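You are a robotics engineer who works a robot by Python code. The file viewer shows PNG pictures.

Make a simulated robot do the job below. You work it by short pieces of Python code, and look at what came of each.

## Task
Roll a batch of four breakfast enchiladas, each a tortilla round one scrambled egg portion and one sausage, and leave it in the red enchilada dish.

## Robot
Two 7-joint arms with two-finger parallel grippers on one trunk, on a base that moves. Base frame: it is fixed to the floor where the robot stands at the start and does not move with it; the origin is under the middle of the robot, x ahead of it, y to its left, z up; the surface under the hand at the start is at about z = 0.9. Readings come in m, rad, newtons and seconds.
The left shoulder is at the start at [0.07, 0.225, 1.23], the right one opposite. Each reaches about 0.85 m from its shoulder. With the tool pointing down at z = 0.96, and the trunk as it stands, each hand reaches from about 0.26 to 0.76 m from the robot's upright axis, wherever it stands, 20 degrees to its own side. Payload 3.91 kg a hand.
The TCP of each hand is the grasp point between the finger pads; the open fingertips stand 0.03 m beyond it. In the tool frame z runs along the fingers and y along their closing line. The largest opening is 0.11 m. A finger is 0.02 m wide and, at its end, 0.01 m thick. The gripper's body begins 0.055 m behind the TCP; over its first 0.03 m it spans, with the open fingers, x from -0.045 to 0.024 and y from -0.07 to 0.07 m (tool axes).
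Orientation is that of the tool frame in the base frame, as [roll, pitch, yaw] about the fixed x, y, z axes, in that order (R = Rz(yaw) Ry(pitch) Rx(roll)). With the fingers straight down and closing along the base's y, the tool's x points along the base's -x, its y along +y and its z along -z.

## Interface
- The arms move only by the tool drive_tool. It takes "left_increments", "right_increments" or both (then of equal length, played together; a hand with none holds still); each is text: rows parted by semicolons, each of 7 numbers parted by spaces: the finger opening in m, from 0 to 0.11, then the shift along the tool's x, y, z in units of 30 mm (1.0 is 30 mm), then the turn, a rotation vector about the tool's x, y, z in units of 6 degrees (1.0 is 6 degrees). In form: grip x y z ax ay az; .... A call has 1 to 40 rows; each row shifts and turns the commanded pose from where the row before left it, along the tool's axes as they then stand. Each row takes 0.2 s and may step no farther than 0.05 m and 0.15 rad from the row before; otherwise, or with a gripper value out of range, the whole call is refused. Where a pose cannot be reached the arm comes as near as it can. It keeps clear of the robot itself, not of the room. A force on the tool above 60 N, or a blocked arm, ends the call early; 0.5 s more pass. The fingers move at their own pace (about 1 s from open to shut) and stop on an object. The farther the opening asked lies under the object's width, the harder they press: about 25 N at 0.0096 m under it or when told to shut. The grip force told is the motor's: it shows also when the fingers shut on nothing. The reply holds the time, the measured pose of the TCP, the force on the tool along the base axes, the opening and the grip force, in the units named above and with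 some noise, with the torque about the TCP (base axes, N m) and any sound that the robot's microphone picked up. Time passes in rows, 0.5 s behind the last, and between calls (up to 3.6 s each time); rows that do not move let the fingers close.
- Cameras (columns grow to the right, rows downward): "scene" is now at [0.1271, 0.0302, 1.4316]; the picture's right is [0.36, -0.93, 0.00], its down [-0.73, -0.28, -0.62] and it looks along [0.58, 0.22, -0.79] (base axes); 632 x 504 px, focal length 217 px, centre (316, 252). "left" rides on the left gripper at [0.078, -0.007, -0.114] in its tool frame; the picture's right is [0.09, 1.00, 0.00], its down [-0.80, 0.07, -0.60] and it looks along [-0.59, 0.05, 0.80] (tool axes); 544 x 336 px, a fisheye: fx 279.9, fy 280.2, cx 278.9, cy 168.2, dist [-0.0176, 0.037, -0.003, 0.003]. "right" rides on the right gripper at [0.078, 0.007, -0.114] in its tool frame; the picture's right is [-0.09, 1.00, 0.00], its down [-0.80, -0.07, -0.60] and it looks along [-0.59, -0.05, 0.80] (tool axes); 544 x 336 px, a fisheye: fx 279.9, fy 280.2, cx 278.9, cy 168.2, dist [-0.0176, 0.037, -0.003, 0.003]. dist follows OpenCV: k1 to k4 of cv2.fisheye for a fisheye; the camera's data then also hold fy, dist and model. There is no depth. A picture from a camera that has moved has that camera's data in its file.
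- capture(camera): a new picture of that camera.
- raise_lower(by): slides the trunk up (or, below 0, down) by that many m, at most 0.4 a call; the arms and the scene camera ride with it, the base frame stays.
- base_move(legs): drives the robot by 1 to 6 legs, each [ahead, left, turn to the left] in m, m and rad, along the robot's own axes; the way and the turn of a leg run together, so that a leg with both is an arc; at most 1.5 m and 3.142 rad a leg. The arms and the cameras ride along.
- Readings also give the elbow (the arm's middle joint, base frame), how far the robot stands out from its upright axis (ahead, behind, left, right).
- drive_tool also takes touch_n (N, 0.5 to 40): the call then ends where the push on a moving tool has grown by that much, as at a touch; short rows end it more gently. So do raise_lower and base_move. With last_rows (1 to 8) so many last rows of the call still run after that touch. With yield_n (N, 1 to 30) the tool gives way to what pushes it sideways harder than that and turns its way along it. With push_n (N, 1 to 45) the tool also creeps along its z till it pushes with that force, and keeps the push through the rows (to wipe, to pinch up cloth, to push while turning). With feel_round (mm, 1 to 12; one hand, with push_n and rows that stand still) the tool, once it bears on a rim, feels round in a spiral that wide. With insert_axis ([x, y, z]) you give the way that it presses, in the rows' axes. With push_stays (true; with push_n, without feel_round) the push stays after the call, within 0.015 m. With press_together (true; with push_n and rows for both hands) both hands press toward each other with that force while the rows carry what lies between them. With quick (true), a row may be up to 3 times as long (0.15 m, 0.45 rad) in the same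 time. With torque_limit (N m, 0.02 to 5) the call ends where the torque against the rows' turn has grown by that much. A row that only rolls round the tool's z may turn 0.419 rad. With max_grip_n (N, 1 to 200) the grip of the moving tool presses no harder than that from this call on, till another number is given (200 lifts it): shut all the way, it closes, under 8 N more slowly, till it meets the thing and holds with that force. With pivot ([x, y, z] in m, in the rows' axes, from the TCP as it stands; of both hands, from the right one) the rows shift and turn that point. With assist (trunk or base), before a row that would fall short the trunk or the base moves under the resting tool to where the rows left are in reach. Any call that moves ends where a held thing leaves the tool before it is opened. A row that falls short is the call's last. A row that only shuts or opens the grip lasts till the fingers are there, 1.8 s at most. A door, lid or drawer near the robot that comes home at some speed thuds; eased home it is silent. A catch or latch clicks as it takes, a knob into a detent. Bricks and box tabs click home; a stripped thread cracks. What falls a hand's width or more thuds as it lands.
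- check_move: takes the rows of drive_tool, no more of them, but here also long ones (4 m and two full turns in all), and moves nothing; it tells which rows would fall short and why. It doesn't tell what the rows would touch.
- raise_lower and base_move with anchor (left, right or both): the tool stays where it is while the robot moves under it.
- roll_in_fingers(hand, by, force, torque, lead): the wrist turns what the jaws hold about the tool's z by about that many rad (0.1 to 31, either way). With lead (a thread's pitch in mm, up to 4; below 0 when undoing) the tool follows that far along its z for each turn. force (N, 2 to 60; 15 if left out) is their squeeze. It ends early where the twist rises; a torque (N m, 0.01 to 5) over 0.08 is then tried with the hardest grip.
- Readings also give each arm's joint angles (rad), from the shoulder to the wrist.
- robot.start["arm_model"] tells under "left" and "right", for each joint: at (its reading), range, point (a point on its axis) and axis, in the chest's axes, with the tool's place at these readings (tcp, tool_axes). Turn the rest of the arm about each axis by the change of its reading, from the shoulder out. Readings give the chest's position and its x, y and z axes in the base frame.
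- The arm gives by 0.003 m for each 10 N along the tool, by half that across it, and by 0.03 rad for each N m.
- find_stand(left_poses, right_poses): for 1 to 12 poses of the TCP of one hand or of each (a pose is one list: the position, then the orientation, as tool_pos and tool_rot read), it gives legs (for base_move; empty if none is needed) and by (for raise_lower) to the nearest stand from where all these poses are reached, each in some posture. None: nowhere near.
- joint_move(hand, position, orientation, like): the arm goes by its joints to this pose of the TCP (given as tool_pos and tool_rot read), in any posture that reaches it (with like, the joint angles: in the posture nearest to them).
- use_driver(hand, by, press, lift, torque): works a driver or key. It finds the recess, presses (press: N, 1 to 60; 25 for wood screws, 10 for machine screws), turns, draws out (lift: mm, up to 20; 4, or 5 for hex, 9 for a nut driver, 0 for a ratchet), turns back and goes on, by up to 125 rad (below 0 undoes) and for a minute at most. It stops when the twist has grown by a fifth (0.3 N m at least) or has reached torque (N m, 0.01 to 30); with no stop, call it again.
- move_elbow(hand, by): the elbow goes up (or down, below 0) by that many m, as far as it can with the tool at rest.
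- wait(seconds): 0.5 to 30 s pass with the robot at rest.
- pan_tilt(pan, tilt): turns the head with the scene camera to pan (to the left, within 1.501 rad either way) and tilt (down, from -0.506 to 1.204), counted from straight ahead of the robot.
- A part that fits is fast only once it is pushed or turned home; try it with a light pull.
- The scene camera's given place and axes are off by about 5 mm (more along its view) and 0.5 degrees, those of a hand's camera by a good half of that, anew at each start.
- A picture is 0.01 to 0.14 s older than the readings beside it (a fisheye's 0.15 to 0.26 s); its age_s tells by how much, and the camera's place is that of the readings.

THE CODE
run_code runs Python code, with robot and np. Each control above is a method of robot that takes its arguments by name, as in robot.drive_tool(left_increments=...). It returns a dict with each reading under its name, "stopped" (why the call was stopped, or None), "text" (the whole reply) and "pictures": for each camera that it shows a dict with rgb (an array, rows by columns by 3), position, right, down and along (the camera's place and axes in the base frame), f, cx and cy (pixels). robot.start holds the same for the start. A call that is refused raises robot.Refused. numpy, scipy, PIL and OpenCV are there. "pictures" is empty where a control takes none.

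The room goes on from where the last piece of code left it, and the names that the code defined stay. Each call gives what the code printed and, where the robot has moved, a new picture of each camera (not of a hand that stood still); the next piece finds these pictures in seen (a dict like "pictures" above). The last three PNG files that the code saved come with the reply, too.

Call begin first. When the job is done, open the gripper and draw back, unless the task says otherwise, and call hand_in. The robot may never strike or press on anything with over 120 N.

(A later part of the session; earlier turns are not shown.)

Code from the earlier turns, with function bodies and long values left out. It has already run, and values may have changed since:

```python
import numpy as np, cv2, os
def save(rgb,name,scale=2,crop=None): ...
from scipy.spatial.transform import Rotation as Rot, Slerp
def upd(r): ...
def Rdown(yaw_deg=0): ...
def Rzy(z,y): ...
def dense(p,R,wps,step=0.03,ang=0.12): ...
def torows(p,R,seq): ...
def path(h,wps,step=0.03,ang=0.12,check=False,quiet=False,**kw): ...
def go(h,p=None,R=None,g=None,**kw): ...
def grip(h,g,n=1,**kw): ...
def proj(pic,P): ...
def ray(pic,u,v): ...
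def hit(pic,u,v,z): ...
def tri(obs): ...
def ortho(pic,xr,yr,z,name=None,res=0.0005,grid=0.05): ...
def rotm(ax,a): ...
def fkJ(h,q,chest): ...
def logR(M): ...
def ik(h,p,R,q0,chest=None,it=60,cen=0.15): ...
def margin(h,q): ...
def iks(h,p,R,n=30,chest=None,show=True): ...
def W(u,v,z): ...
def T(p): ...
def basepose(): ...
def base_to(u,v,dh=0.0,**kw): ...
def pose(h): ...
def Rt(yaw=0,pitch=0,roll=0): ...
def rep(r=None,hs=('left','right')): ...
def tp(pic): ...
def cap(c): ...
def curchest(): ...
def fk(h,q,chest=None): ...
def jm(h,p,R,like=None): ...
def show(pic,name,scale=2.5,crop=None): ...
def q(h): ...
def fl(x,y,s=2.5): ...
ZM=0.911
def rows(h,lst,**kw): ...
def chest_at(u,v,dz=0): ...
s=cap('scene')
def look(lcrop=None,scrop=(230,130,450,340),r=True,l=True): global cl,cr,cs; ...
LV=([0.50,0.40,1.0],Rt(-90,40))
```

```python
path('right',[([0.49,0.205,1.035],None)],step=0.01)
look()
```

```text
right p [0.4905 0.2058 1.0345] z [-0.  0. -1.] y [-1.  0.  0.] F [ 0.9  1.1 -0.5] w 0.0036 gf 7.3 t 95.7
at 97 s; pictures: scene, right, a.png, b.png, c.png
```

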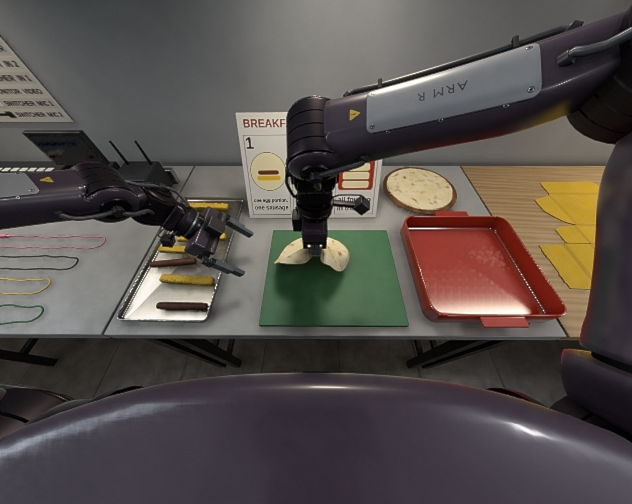

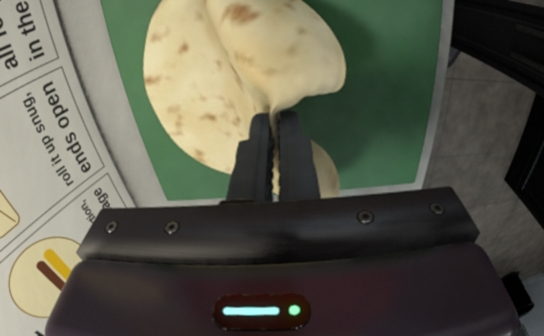

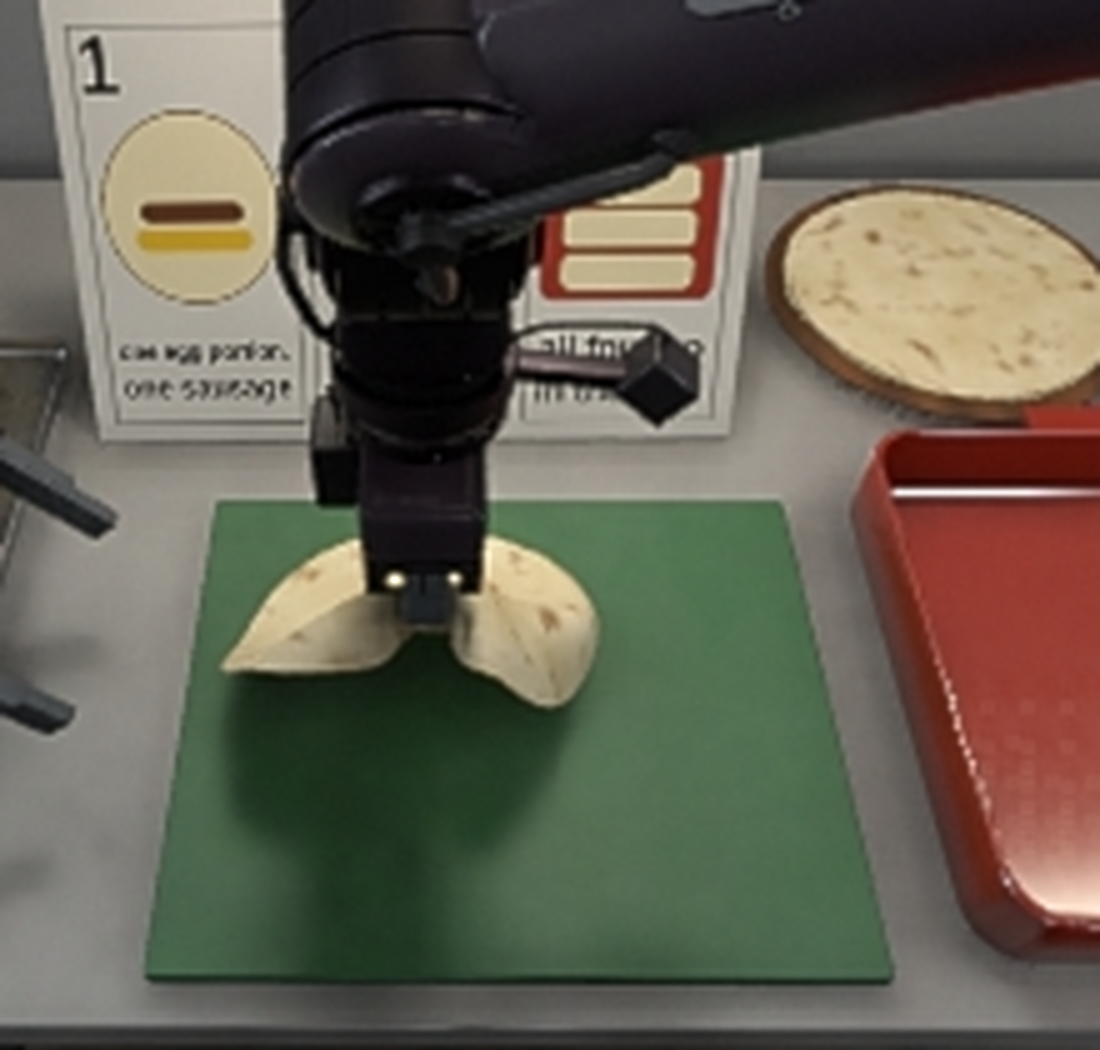

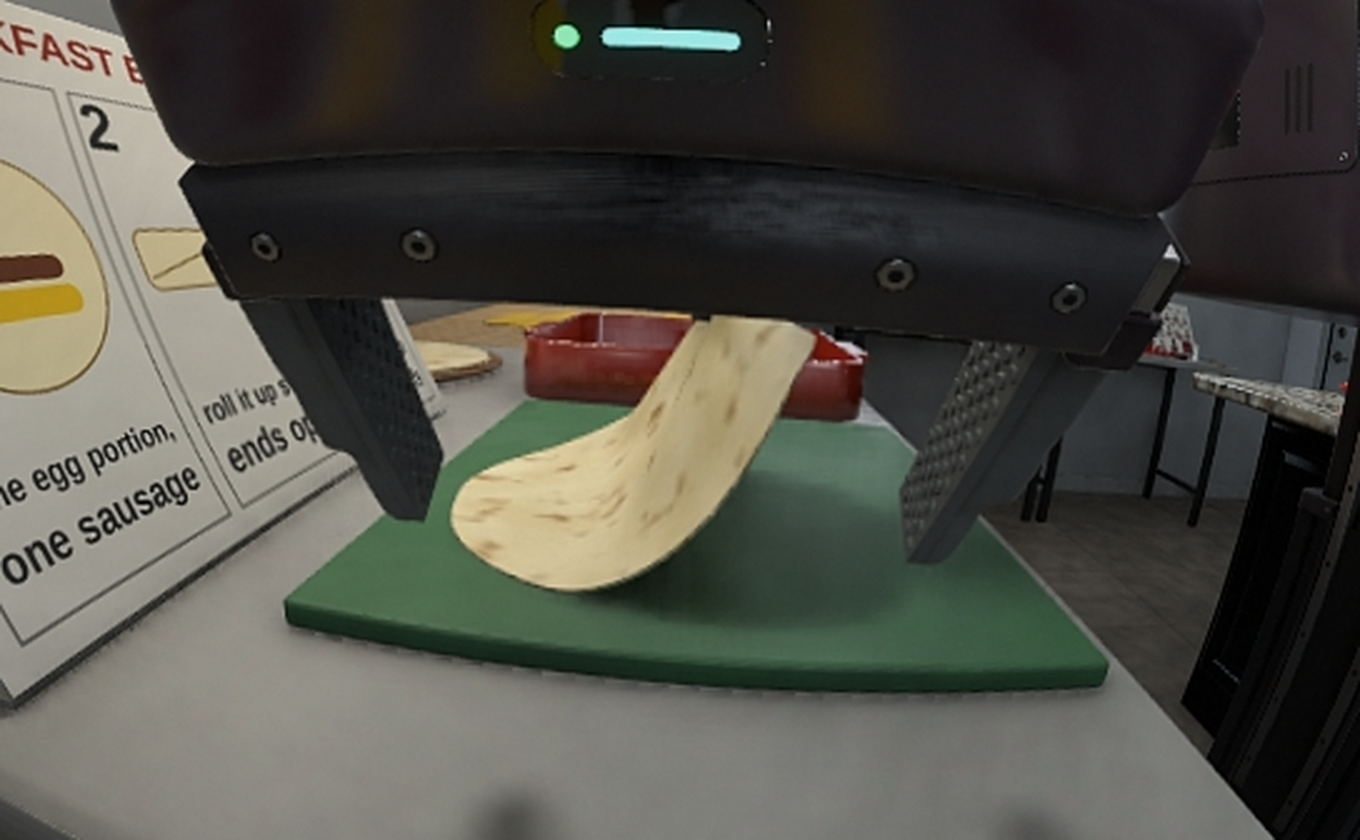

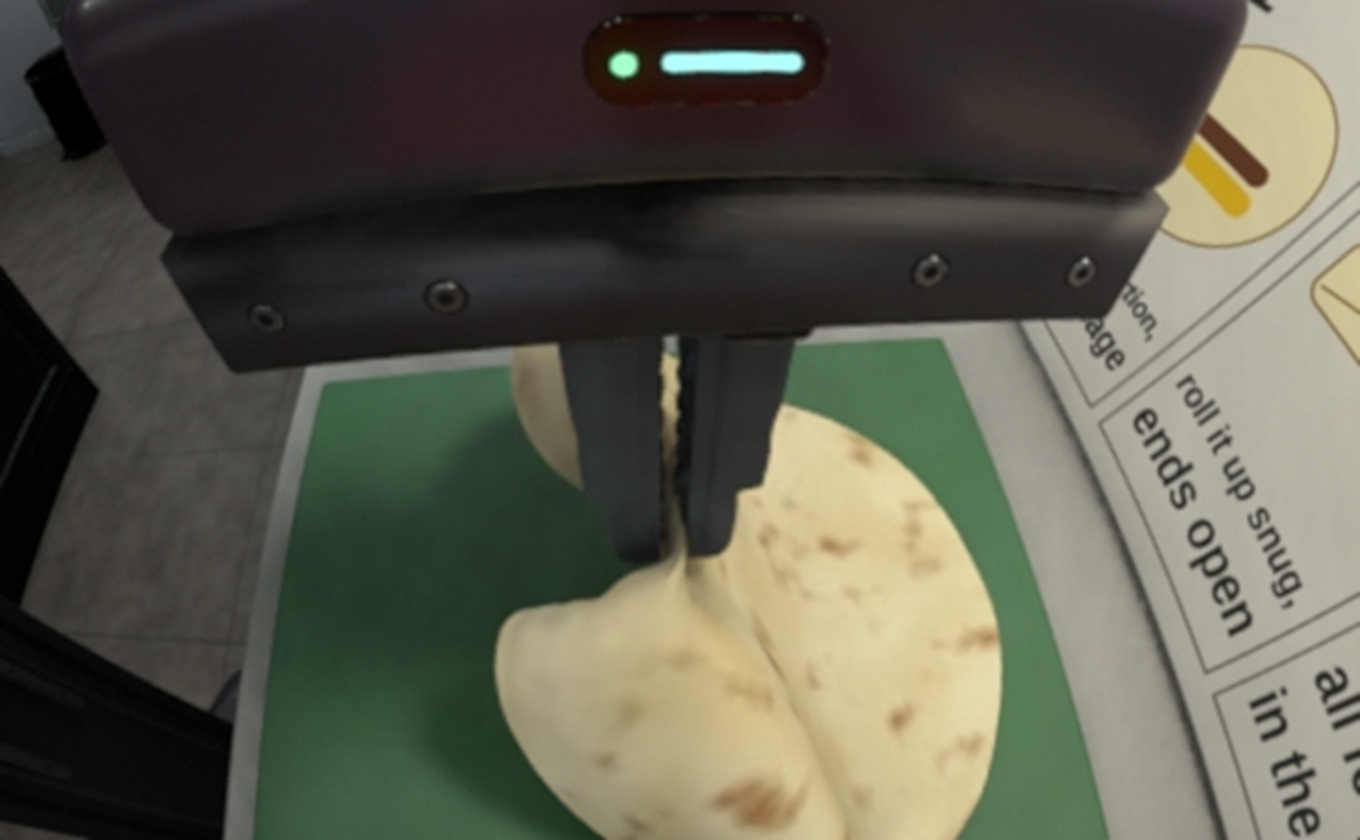

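```python
path('right',[([0.46,0.205,1.0],None),([0.445,0.19,0.975],None)],step=0.01)
look()
```

```text
right p [0.4437 0.1913 0.9763] z [-0.  0. -1.] y [-1.  0.  0.] F [ 0.6 -0.4  0.8] w 0.0036 gf 7.3 t 99.0
at 100 s; pictures: scene, right, a.png, b.png, c.png
```

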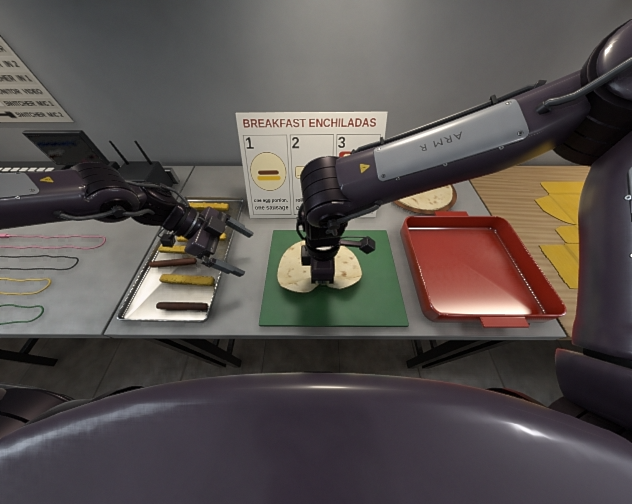

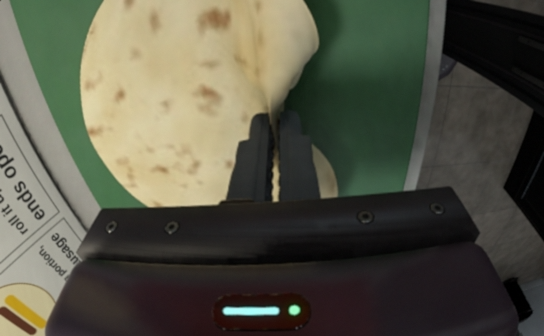

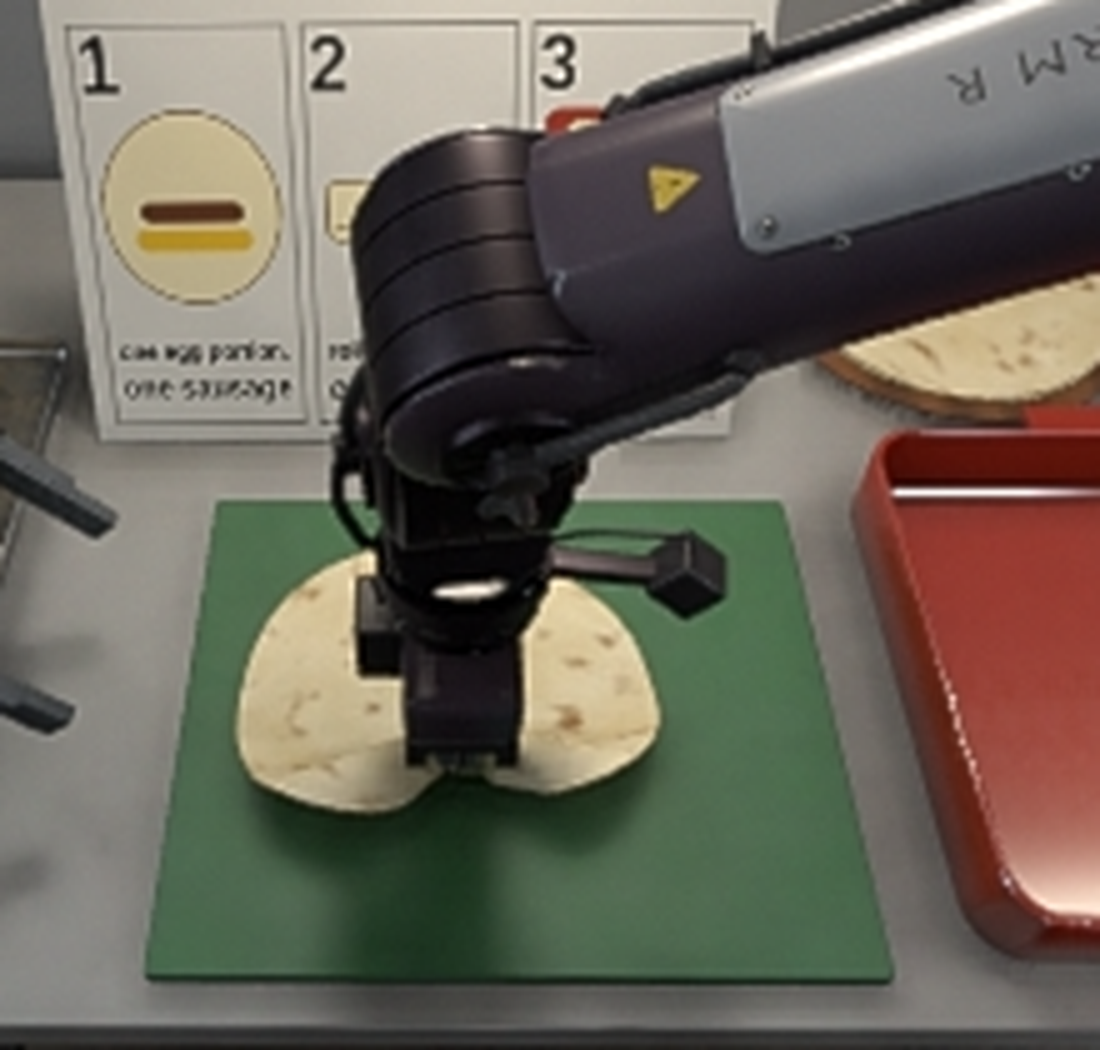

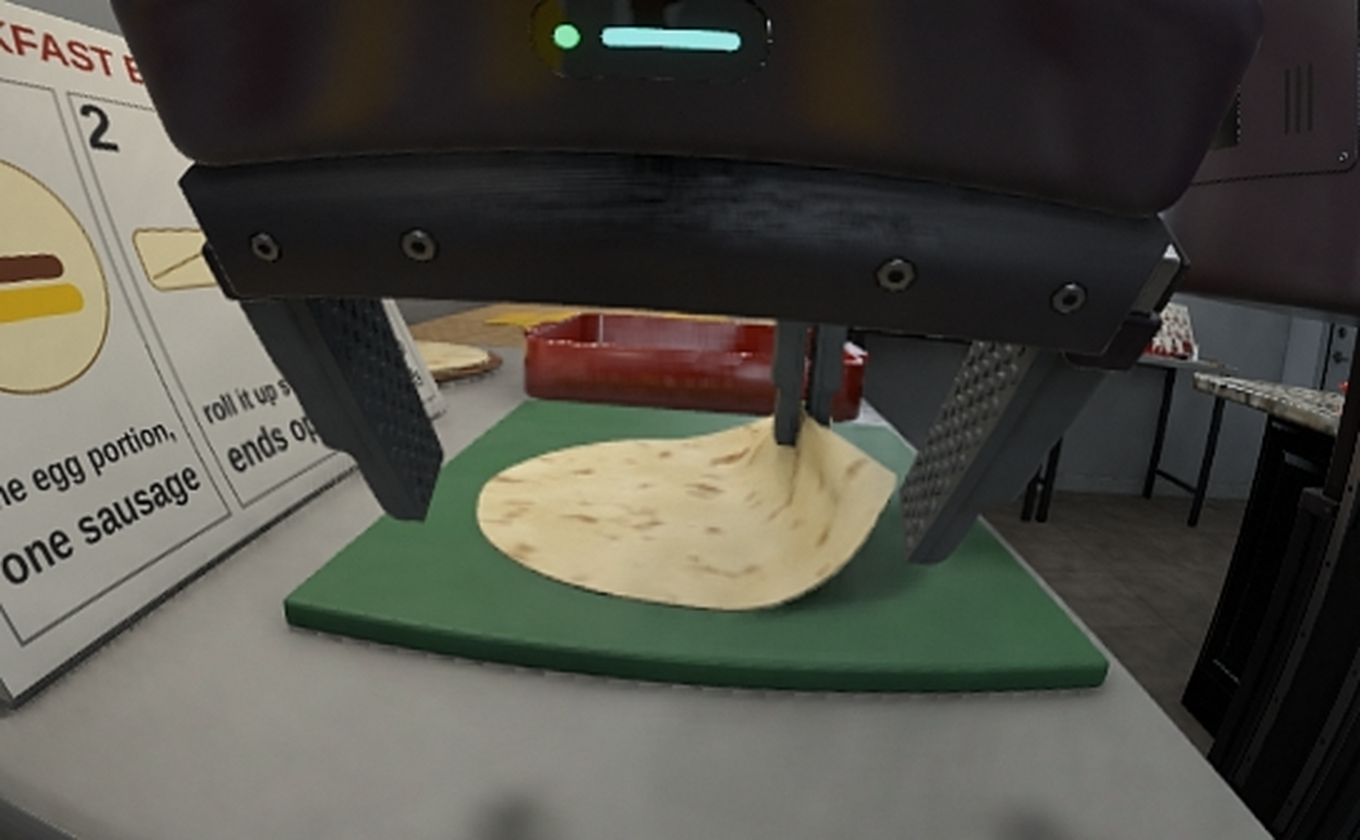

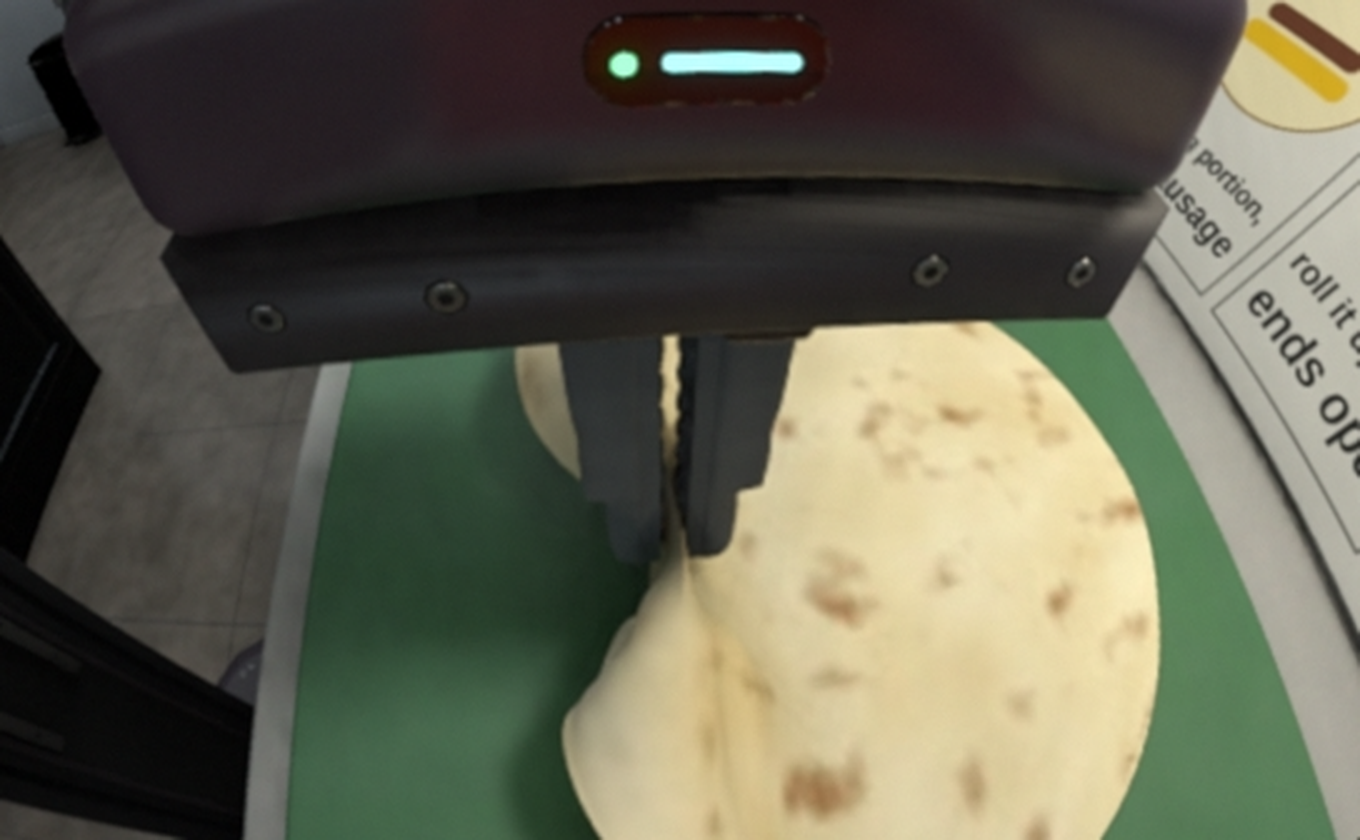

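```python
path('right',[([0.432,0.185,0.962],None),([0.440,0.185,0.947],None)],step=0.006)
a=cap('left'); show(a,'d.png',5,(200,110,420,260))
p,R=pose('right')
path('right',[(p+[-0.005,0,0],None,0.012),(p+[-0.01,0,0],None,0.022),(p+[-0.015,0,0],None,0.032),(p+[-0.02,0,0],None,0.045),(p+[-0.02,0,0],None,0.045),(p+[-0.02,0,0.05],None,0.045)],step=0.015)
look(r=False)
```

```text
right p [0.4408 0.1838 0.9481] z [-0.  0. -1.] y [-1.  0.  0.] F [ 0.5 -0.6  4.2] w 0.0035 gf 7.5 t 101.2
right p [0.4203 0.1845 0.9962] z [-0.  0. -1.] y [-1.  0.  0.] F [ 0.4  0.1 -0.2] w 0.0454 gf 0.0 t 103.7
at 104 s; pictures: scene, right, d.png, a.png, b.png
```

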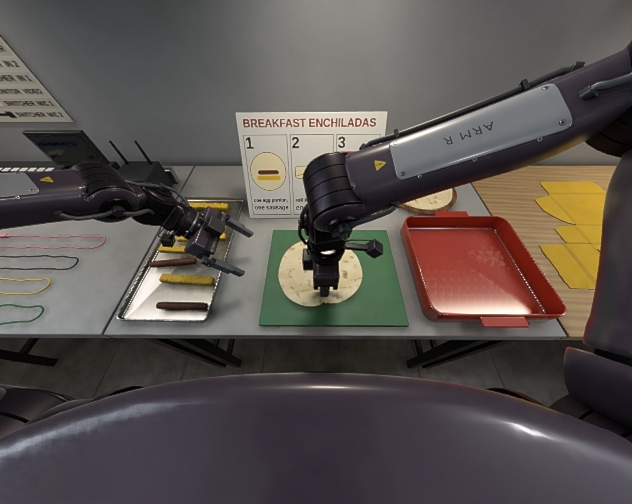

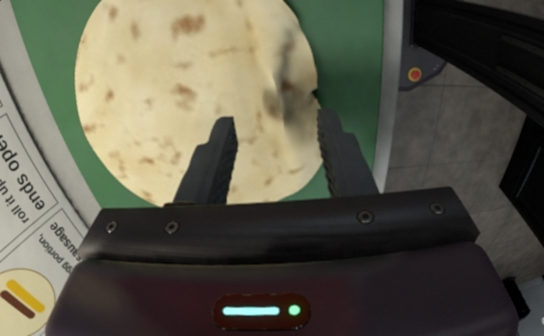

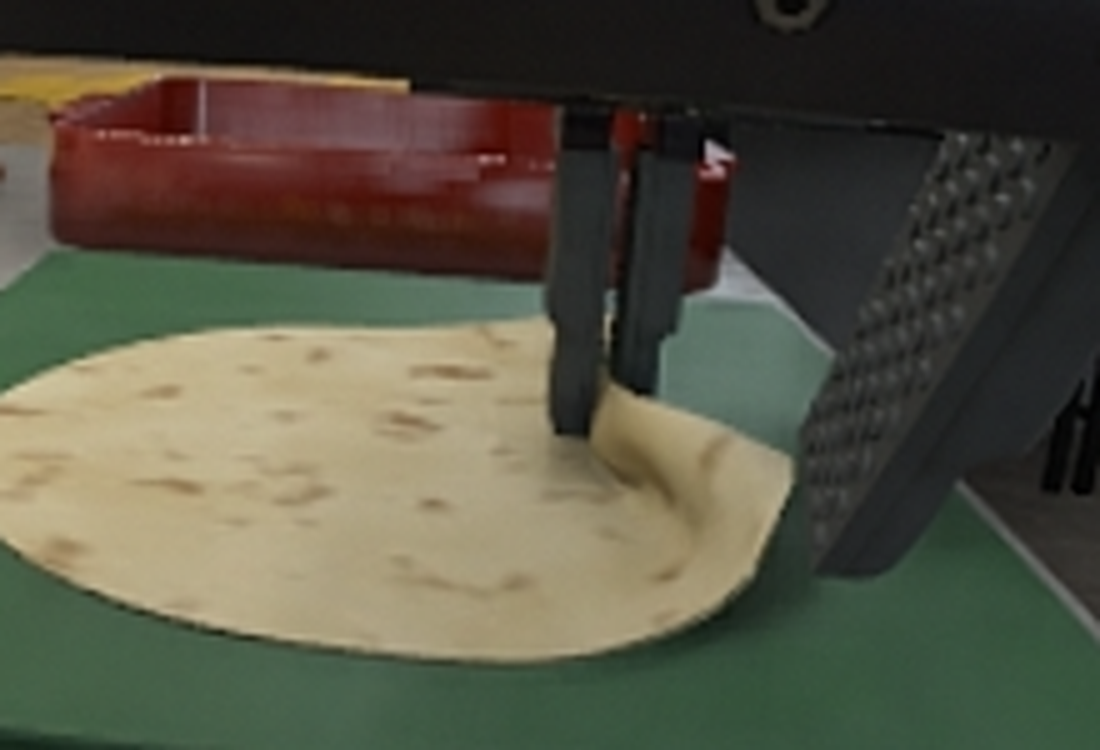

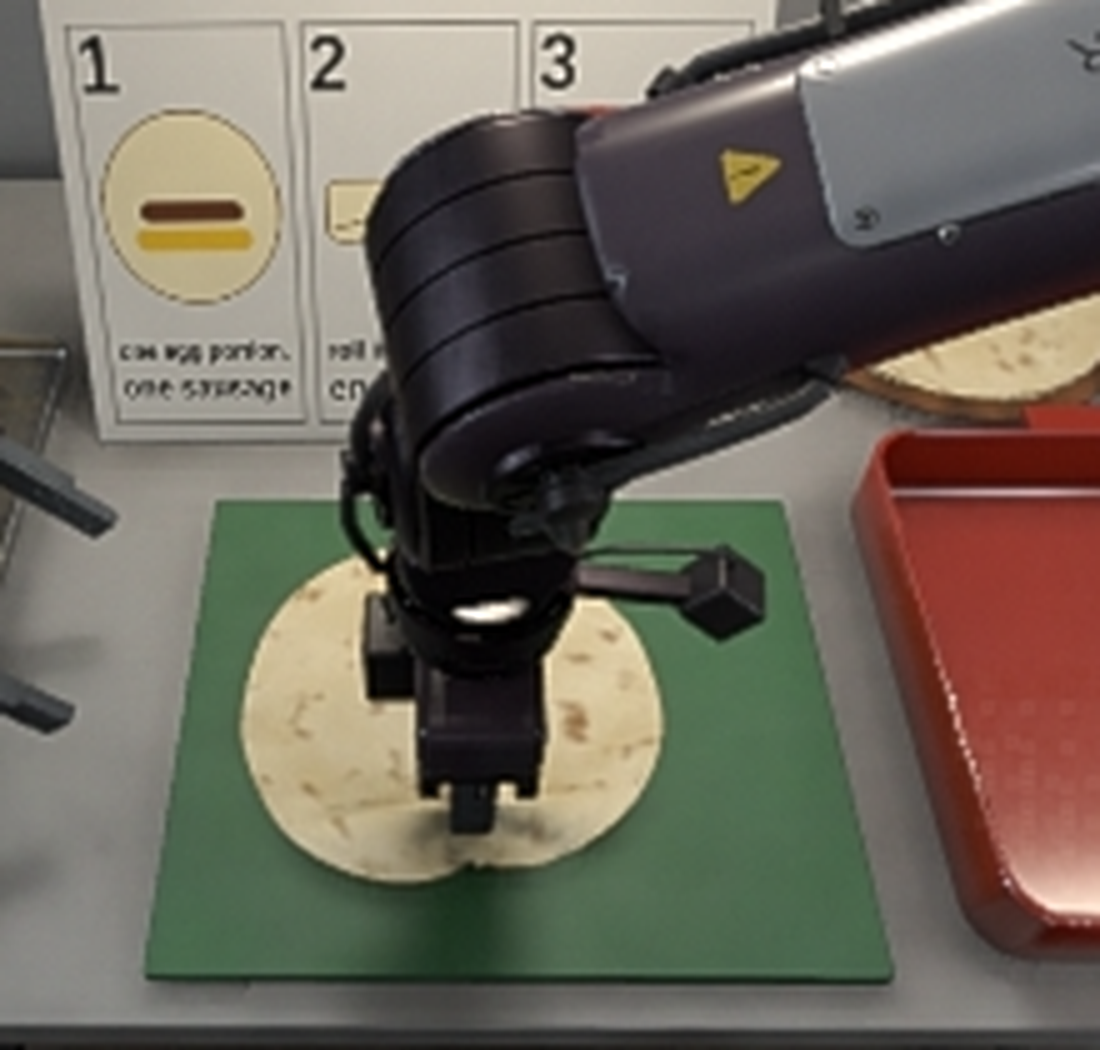

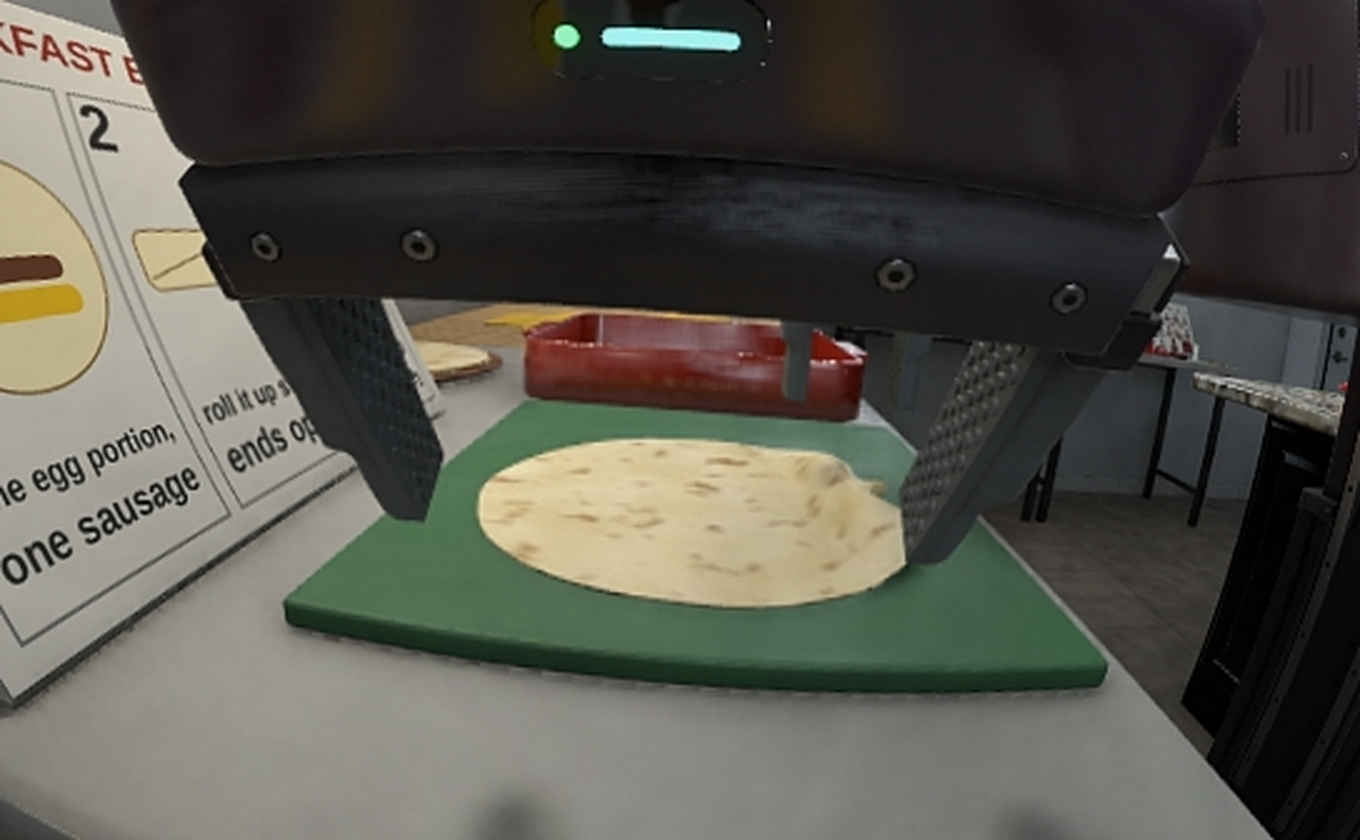

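```python
go('right',[0.42,0.185,1.0],Rt(0,0),0.08)
robot.wait(seconds=0.5)
a=cap('right'); show(a,'a.png',2.5)
ortho(a,(0.34,0.66),(0.02,0.36),ZM+0.002,'b.png',res=0.0004)
go('right',[0.42,0.0,1.10],Rt(90,0),0.08)
s=cap('scene'); ortho(s,(0.30,0.85),(-0.05,0.75),ZM+0.002,'c.png',res=0.0006)
```

```text
right p [0.422  0.183  1.0006] z [-0.01 -0.   -1.  ] y [-0.23  0.97 -0.  ] F [-0.1 -0.1 -0.6] w 0.0805 gf 0.1 t 106.9
right p [ 4.2100e-01 -3.0000e-04  1.0981e+00] z [-0.    0.01 -1.  ] y [-1.  0.  0.] F [-0.5 -0.8  0.4] w 0.0805 gf 0.0 t 110.7
at 111 s; pictures: scene, right, a.png, b.png, c.png
```

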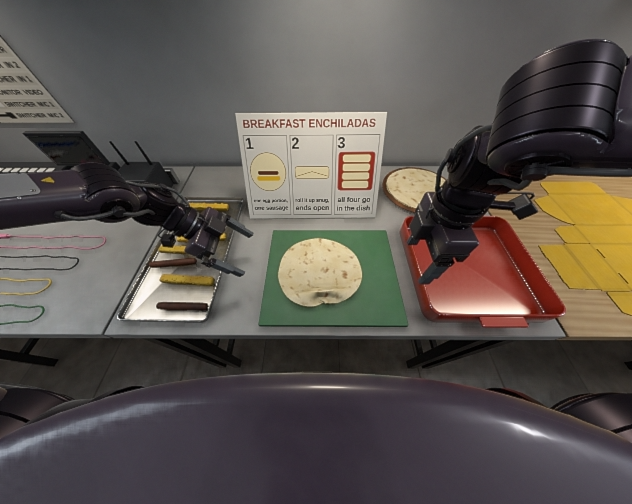

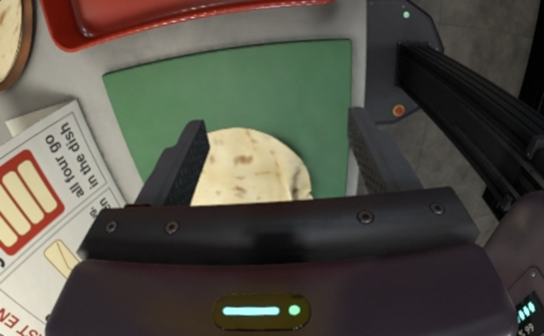

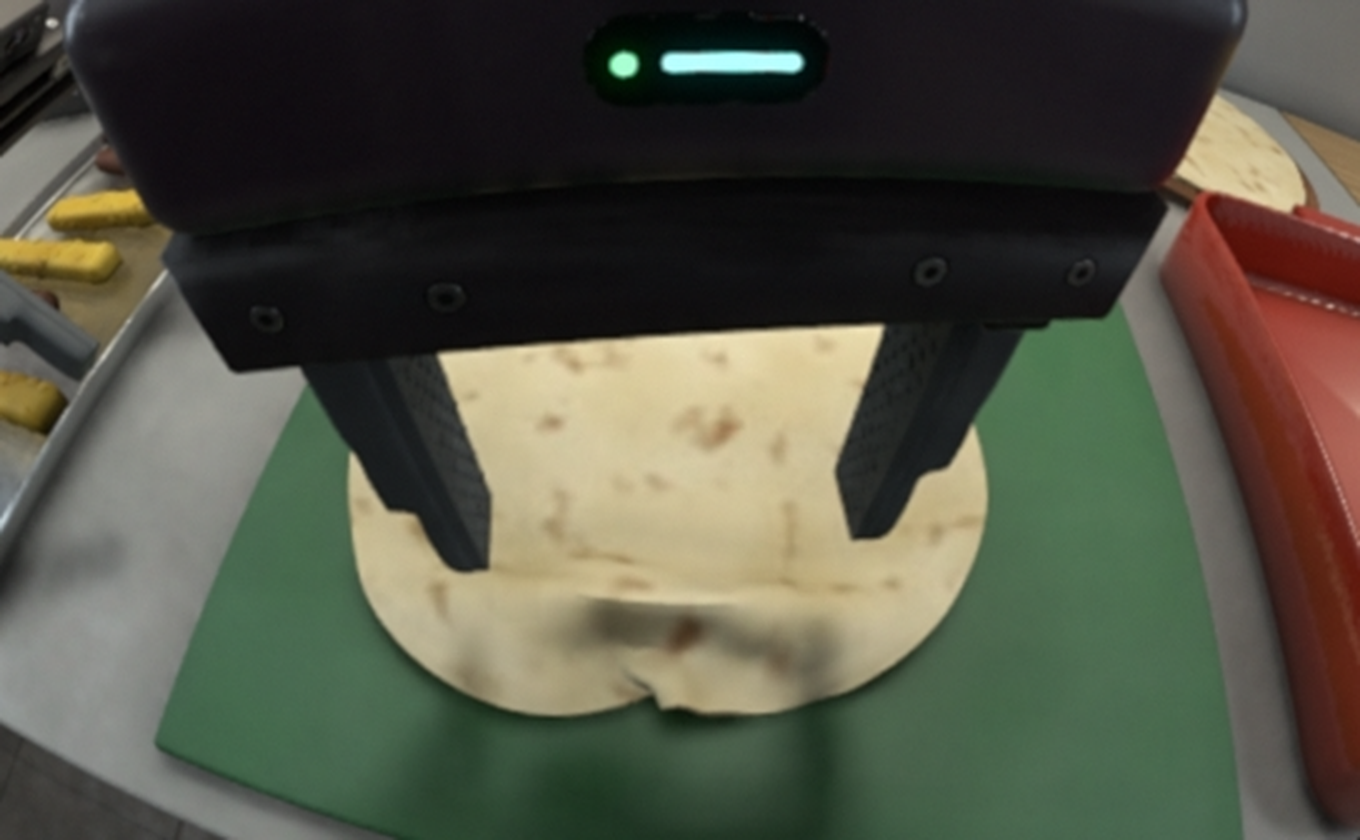

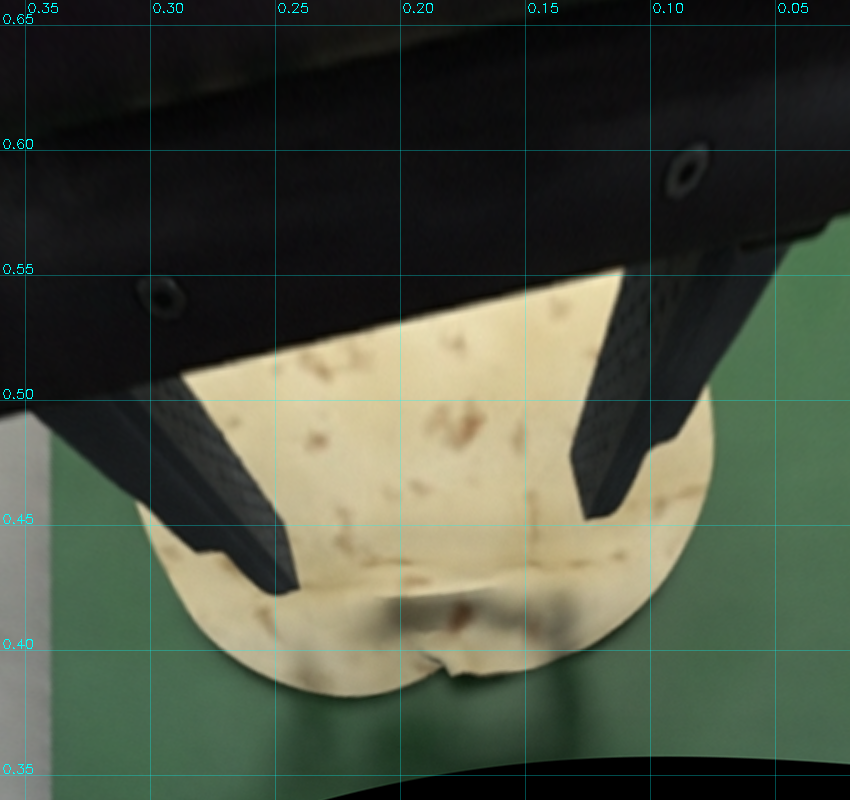

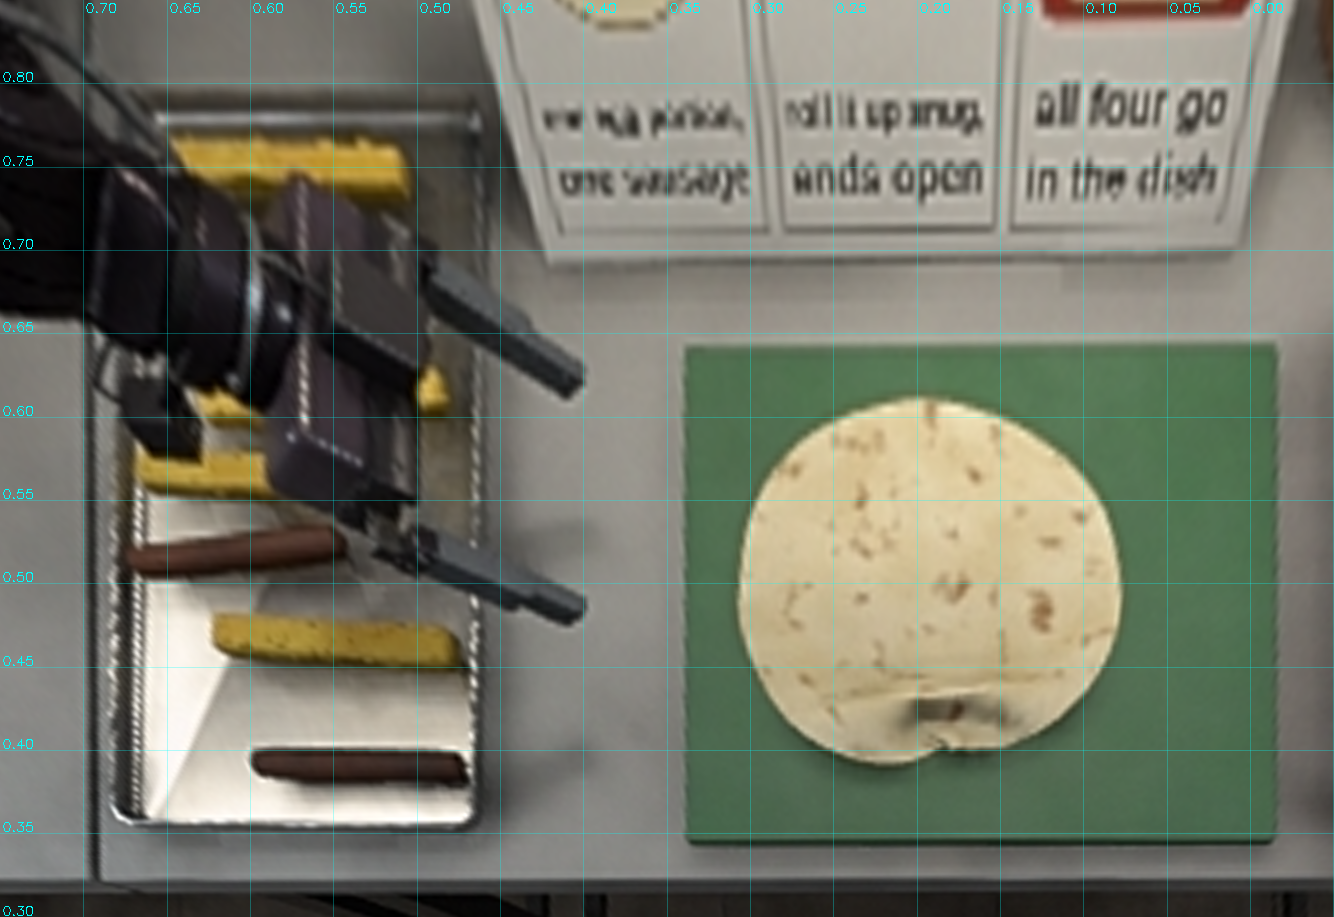

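```python
def Rr(t,h='right',yaw=0):
    return Rot.from_euler('z',yaw,degrees=True)*Rot.from_euler('y',t,degrees=True)*Rt(90 if h=='right' else -90,0)
print(Rr(40).as_matrix().round(2))
def tip2tcp(tip,R): return np.array(tip,float)-R.apply([0,0,0.03])
for h in ('right','left'):
 for dz in (0,0.1):
  for bu,bv in ((-0.08,0.2),(-0.03,0.2),(0.02,0.2),(0.06,0.2),(-0.03,0.12),(-0.03,0.28)):
    ms=[]
    qq=q(h)
    for tip,t in (([0.29,0.17,1.1],0),([0.34,0.17,0.91],-30),([0.34,0.17,0.91],-55),([0.38,0.17,0.96],0),([0.43,0.17,0.94],55),([0.55,0.17,0.92],40),([0.45,0.17,0.98],0),([0.36,0.17,0.92],-50)):
        R=Rr(t,h)
        qq,e=ik(h,tip2tcp(tip,R),R,qq,chest_at(bu,bv,dz)); ms.append('%.2f%s'%(margin(h,qq),'!' if e>0.002 else ''))
    print(h,dz,bu,bv,ms)
```

```text
[[-0.   -0.77 -0.64]
 [-1.    0.   -0.  ]
 [ 0.    0.64 -0.77]]
right 0 -0.08 0.2 ['0.34', '0.31', '0.00', '0.37', '0.00!', '0.00!', '0.00!', '0.00!']
right 0 -0.03 0.2 ['0.34', '0.24', '0.00!', '0.38', '0.00!', '0.00!', '0.00!', '0.00!']
right 0 0.02 0.2 ['0.21', '0.14', '0.00!', '0.39', '0.00!', '0.00!', '0.38', '0.00!']
right 0 0.06 0.2 ['0.11', '0.07', '0.00!', '0.31', '0.00!', '0.00!', '0.38', '0.00!']
right 0 -0.03 0.12 ['0.39', '0.18', '0.00!', '0.39', '0.00!', '0.00!', '0.35', '0.00!']
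right 0 -0.03 0.28 ['0.20', '0.08', '0.00!', '0.33', '0.00!', '0.00!', '0.33', '0.05']
right 0.1 -0.08 0.2 ['0.38', '0.27', '0.46', '0.36', '0.00!', '0.00!', '0.33', '0.54']
right 0.1 -0.03 0.2 ['0.29', '0.22', '0.00!', '0.37', '0.00!', '0.00!', '0.00!', '0.00!']
right 0.1 0.02 0.2 ['0.15', '0.15', '0.00!', '0.38', '0.00!', '0.00!', '0.00!', '0.00!']
right 0.1 0.06 0.2 ['0.05', '0.07', '0.00!', '0.38', '0.00!', '0.00!', '0.38', '0.00!']
right 0.1 -0.03 0.12 ['0.41', '0.16', '0.00!', '0.36', '0.00!', '0.00!', '0.00!', '0.00!']
right 0.1 -0.03 0.28 ['0.14', '0.25', '0.32', '0.34', '0.00!', '0.00!', '0.00!', '0.00!']
left 0 -0.08 0.2 ['0.00!', '0.00!', '0.00!', '0.00!', '0.00!', '0.00!', '0.00!', '0.00!']
left 0 -0.03 0.2 ['0.00!', '0.00!', '0.00!', '0.00!', '0.00!', '0.00!', '0.00!', '0.00!']
left 0 0.02 0.2 ['0.00!', '0.00!', '0.00!', '0.00!', '0.00!', '0.00!', '0.00!', '0.00!']
left 0 0.06 0.2 ['0.00!', '0.00!', '0.00!', '0.00!', '0.00!', '0.00!', '0.00!', '0.00!']
left 0 -0.03 0.12 ['0.00!', '0.00!', '0.00!', '0.00!', '0.00!', '0.00!', '0.00!', '0.00!']
left 0 -0.03 0.28 ['0.00!', '0.00!', '0.00!', '0.00!', '0.00!', '0.00!', '0.00!', '0.00!']
left 0.1 -0.08 0.2 ['0.00!', '0.00!', '0.00!', '0.00!', '0.00!', '0.00!', '0.00!', '0.00!']
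left 0.1 -0.03 0.2 ['0.00!', '0.00!', '0.00!', '0.00!', '0.00!', '0.00!', '0.00!', '0.00!']
left 0.1 0.02 0.2 ['0.00!', '0.00!', '0.00!', '0.00!', '0.00!', '0.00!', '0.00!', '0.00!']
left 0.1 0.06 0.2 ['0.00!', '0.00!', '0.00!', '0.00!', '0.00!', '0.00!', '0.00!', '0.00!']
left 0.1 -0.03 0.12 ['0.00!', '0.00!', '0.00!', '0.00!', '0.00!', '0.00!', '0.00!', '0.00!']
left 0.1 -0.03 0.28 ['0.00!', '0.00!', '0.00!', '0.00!', '0.00!', '0.00!', '0.00!', '0.00!']
at 111 s; pictures: none, as the robot has not moved
```

```python
print(q('left'),q('right'))
def maxtilt(h,tip,Rfun,chest,q0,sign,mx=70):
    R=Rfun(0); qq,e=ik(h,tip2tcp(tip,R),R,q0,chest)
    if e>0.002: return None
    for t in range(5,mx+1,5):
        R=Rfun(sign*t); qq,e=ik(h,tip2tcp(tip,R),R,qq,chest,it=20)
        if e>0.002 or margin(h,qq)<0.02: return t-5
    return mx
QR=np.array([1.9,0.1,-2.1,1.4,-1.15,0.45,1.0]); QL=np.array([2.0,0.89,-2.16,1.91,-1.24,0.16,1.15]); QL2=np.array([-0.5,2.3,0.4,1.9,-1.1,0.4,0.7])
for h,q0 in (('right',QR),('left',QL),('left',QL2)):
 for dz in (0,0.2):
  for bu,bv in ((-0.1,0.2),(0.0,0.2),(0.1,0.2),(0.0,0.05),(0.0,0.35)):
    ch=chest_at(bu,bv,dz); tip=[0.42,0.17,0.93]
    fu=lambda t:Rr(t,h); fv=lambda t:Rot.from_euler('x',t,degrees=True)*Rt(20 if h=='right' else -20,0)
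    print(h,q0[0],dz,bu,bv,'back',maxtilt(h,tip,fu,ch,q0,-1),'fwd',maxtilt(h,tip,fu,ch,q0,1),'lean-left',maxtilt(h,tip,fv,ch,q0,-1),'lean-right',maxtilt(h,tip,fv,ch,q0,1))
```

```text
[-0.709  2.11   0.384  1.998 -0.443  0.654  1.035] [ 2.553  0.878 -2.169  2.292 -1.337  0.571  1.302]
right 1.9 0 -0.1 0.2 back 60 fwd 20 lean-left 25 lean-right 70
right 1.9 0 0.0 0.2 back 50 fwd 40 lean-left 30 lean-right 70
right 1.9 0 0.1 0.2 back 35 fwd 60 lean-left 0 lean-right 0
right 1.9 0 0.0 0.05 back 35 fwd 20 lean-left 5 lean-right 70
right 1.9 0 0.0 0.35 back 45 fwd 35 lean-left 50 lean-right 70
right 1.9 0.2 -0.1 0.2 back 70 fwd 15 lean-left 15 lean-right 70
right 1.9 0.2 0.0 0.2 back 70 fwd 30 lean-left 25 lean-right 70
right 1.9 0.2 0.1 0.2 back 70 fwd 45 lean-left 25 lean-right 70
right 1.9 0.2 0.0 0.05 back 70 fwd 10 lean-left 5 lean-right 70
right 1.9 0.2 0.0 0.35 back 70 fwd 35 lean-left 35 lean-right 70
left 2.0 0 -0.1 0.2 back 60 fwd 15 lean-left 70 lean-right 15
left 2.0 0 0.0 0.2 back 50 fwd 40 lean-left 70 lean-right 20
left 2.0 0 0.1 0.2 back 35 fwd 70 lean-left None lean-right None
left 2.0 0 0.0 0.05 back 55 fwd 35 lean-left 70 lean-right 45
left 2.0 0 0.0 0.35 back 0 fwd 0 lean-left 70 lean-right 0
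left 2.0 0.2 -0.1 0.2 back 70 fwd 10 lean-left 70 lean-right 25
left 2.0 0.2 0.0 0.2 back 70 fwd 25 lean-left 70 lean-right 20
left 2.0 0.2 0.1 0.2 back 70 fwd 45 lean-left 70 lean-right 20
left 2.0 0.2 0.0 0.05 back 70 fwd 35 lean-left 70 lean-right 40
left 2.0 0.2 0.0 0.35 back 65 fwd 0 lean-left 70 lean-right 0
left -0.5 0 -0.1 0.2 back None fwd None lean-left None lean-right None
left -0.5 0 0.0 0.2 back None fwd None lean-left None lean-right None
left -0.5 0 0.1 0.2 back None fwd None lean-left None lean-right None
left -0.5 0 0.0 0.05 back None fwd None lean-left None lean-right None
left -0.5 0 0.0 0.35 back None fwd None lean-left None lean-right None
left -0.5 0.2 -0.1 0.2 back None fwd None lean-left None lean-right None
left -0.5 0.2 0.0 0.2 back None fwd None lean-left None lean-right None
left -0.5 0.2 0.1 0.2 back None fwd None lean-left None lean-right None
left -0.5 0.2 0.0 0.05 back None fwd None lean-left None lean-right None
left -0.5 0.2 0.0 0.35 back None fwd None lean-left None lean-right None
at 111 s; pictures: none, as the robot has not moved
```

```python
go('left',[0.50,0.48,1.05],Rt(-90,10))
r=upd(robot.raise_lower(by=0.15)); rep(r); print(r['chest position'])
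tgt=[0.50,0.52,1.15]
qq,e=ik('left',np.array(tgt),Rt(-90,0),QL); print(qq.round(2),e)
jm('left',tgt,Rt(-90,0),qq)
```

```text
left p [0.5014 0.4782 1.0507] z [-0.   -0.17 -0.99] y [ 1.  0. -0.] F [ 0.1 -0.1 -0.7] w 0.11 gf 0.0 t 112.1
left p [0.5004 0.4792 1.2007] z [-0.   -0.17 -0.99] y [ 1.  0. -0.] F [-0.6 -0.3  0.1] w 0.11 gf 0.1 t 114.4
right p [ 4.2220e-01 -1.0000e-04  1.2464e+00] z [-0.    0.01 -1.  ] y [-1.  0.  0.] F [ 0.1 -0.1  0.3] w 0.0805 gf 0.0 t 114.4
[0.0262, 0.208, 1.3792]
[ 2.21  1.06 -2.26  1.91 -1.36  0.24  0.77] 2.261916839341593e-16
left p [0.5009 0.5205 1.1497] z [-0. -0. -1.] y [ 1. -0. -0.] F [ 0.6  0.1 -0.2] w 0.11 gf 0.1 t 120.0
[2.192, 1.072, -2.224, 1.923, -1.386, 0.236, 0.773]
at 120 s; pictures: scene, right, left
```

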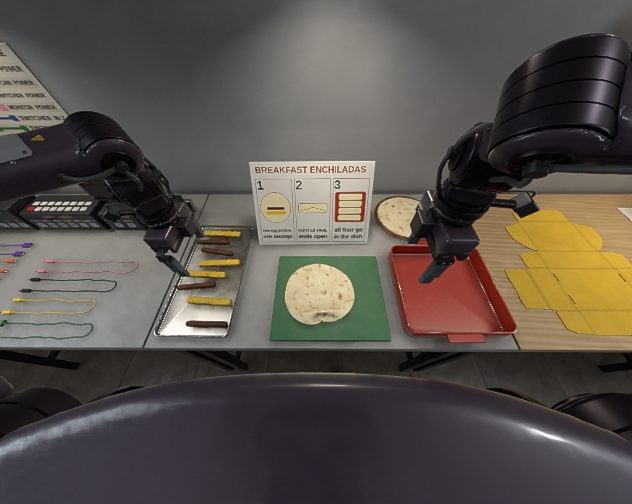

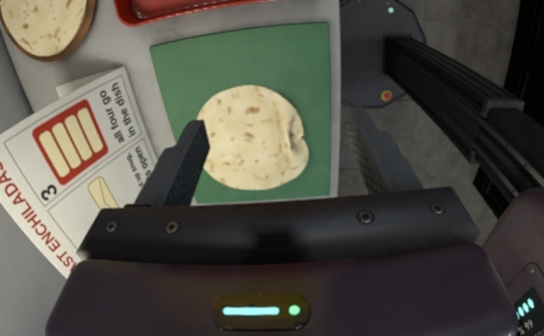

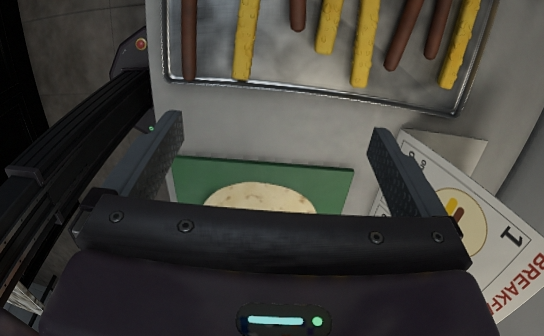

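```python
def toolpic(c):
    p=cap(c); P,R=pose(c); o=dict(p); o['position']=R.inv().apply(p['position']-P)
    for k in ('right','down','along'): o[k]=R.inv().apply(p[k])
    return o
upd(robot.wait(seconds=0.5))
tl,tr=toolpic('left'),toolpic('right')
print(tl['position'],tr['position'])
for uv in [(567,566),(778,547),(427,571),(910,531),(660,561),(692,559)]: print('r',uv,hit(tr,*fl(*uv),0.03).round(4))
for uv in [(620,545),(708,548),(425,519),(907,561)]: print('l',uv,hit(tl,*fl(*uv),0.03).round(4))
def tw(tip,t,g=None,h='right',yaw=0): R=Rr(t,h,yaw); return (tip2tcp(tip,R),R,g)
path('right',[tw([0.42,0.17,1.1],0),tw([0.29,0.17,1.1],0),tw([0.45,0.17,0.95],0),tw([0.34,0.17,0.91],-55),tw([0.38,0.17,0.96],0),tw([0.43,0.17,0.94],40),tw([0.55,0.17,0.93],20),tw([0.36,0.17,0.92],-50)],step=0.1,ang=0.3,check=True);
```

```text
[ 0.07923343 -0.00742841 -0.11352652] [ 0.07797405  0.00711916 -0.11368709]
r (567, 566) [0.0113 0.0225 0.03  ]
r (778, 547) [ 0.0108 -0.0257  0.03  ]
r (427, 571) [0.0109 0.0555 0.03  ]
r (910, 531) [ 0.0106 -0.0588  0.03  ]
r (660, 561) [0.0117 0.0015 0.03  ]
r (692, 559) [ 0.0118 -0.0057  0.03  ]
l (620, 545) [0.01   0.0074 0.03  ]
l (708, 548) [ 0.009  -0.0126  0.03  ]
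l (425, 519) [0.0086 0.0551 0.03  ]
l (907, 561) [ 0.0095 -0.0597  0.03  ]
right hand would fall short: row 11, 12, 13, 14, 15, 26 (row 11: joint 5 at its end (1 is at the shoulder); short by 0.008 m and 0.052 rad; another posture of the arm reaches the last pose; with assist the robot looks for a place from which the rows are in reach)
at 120 s; pictures: scene
```

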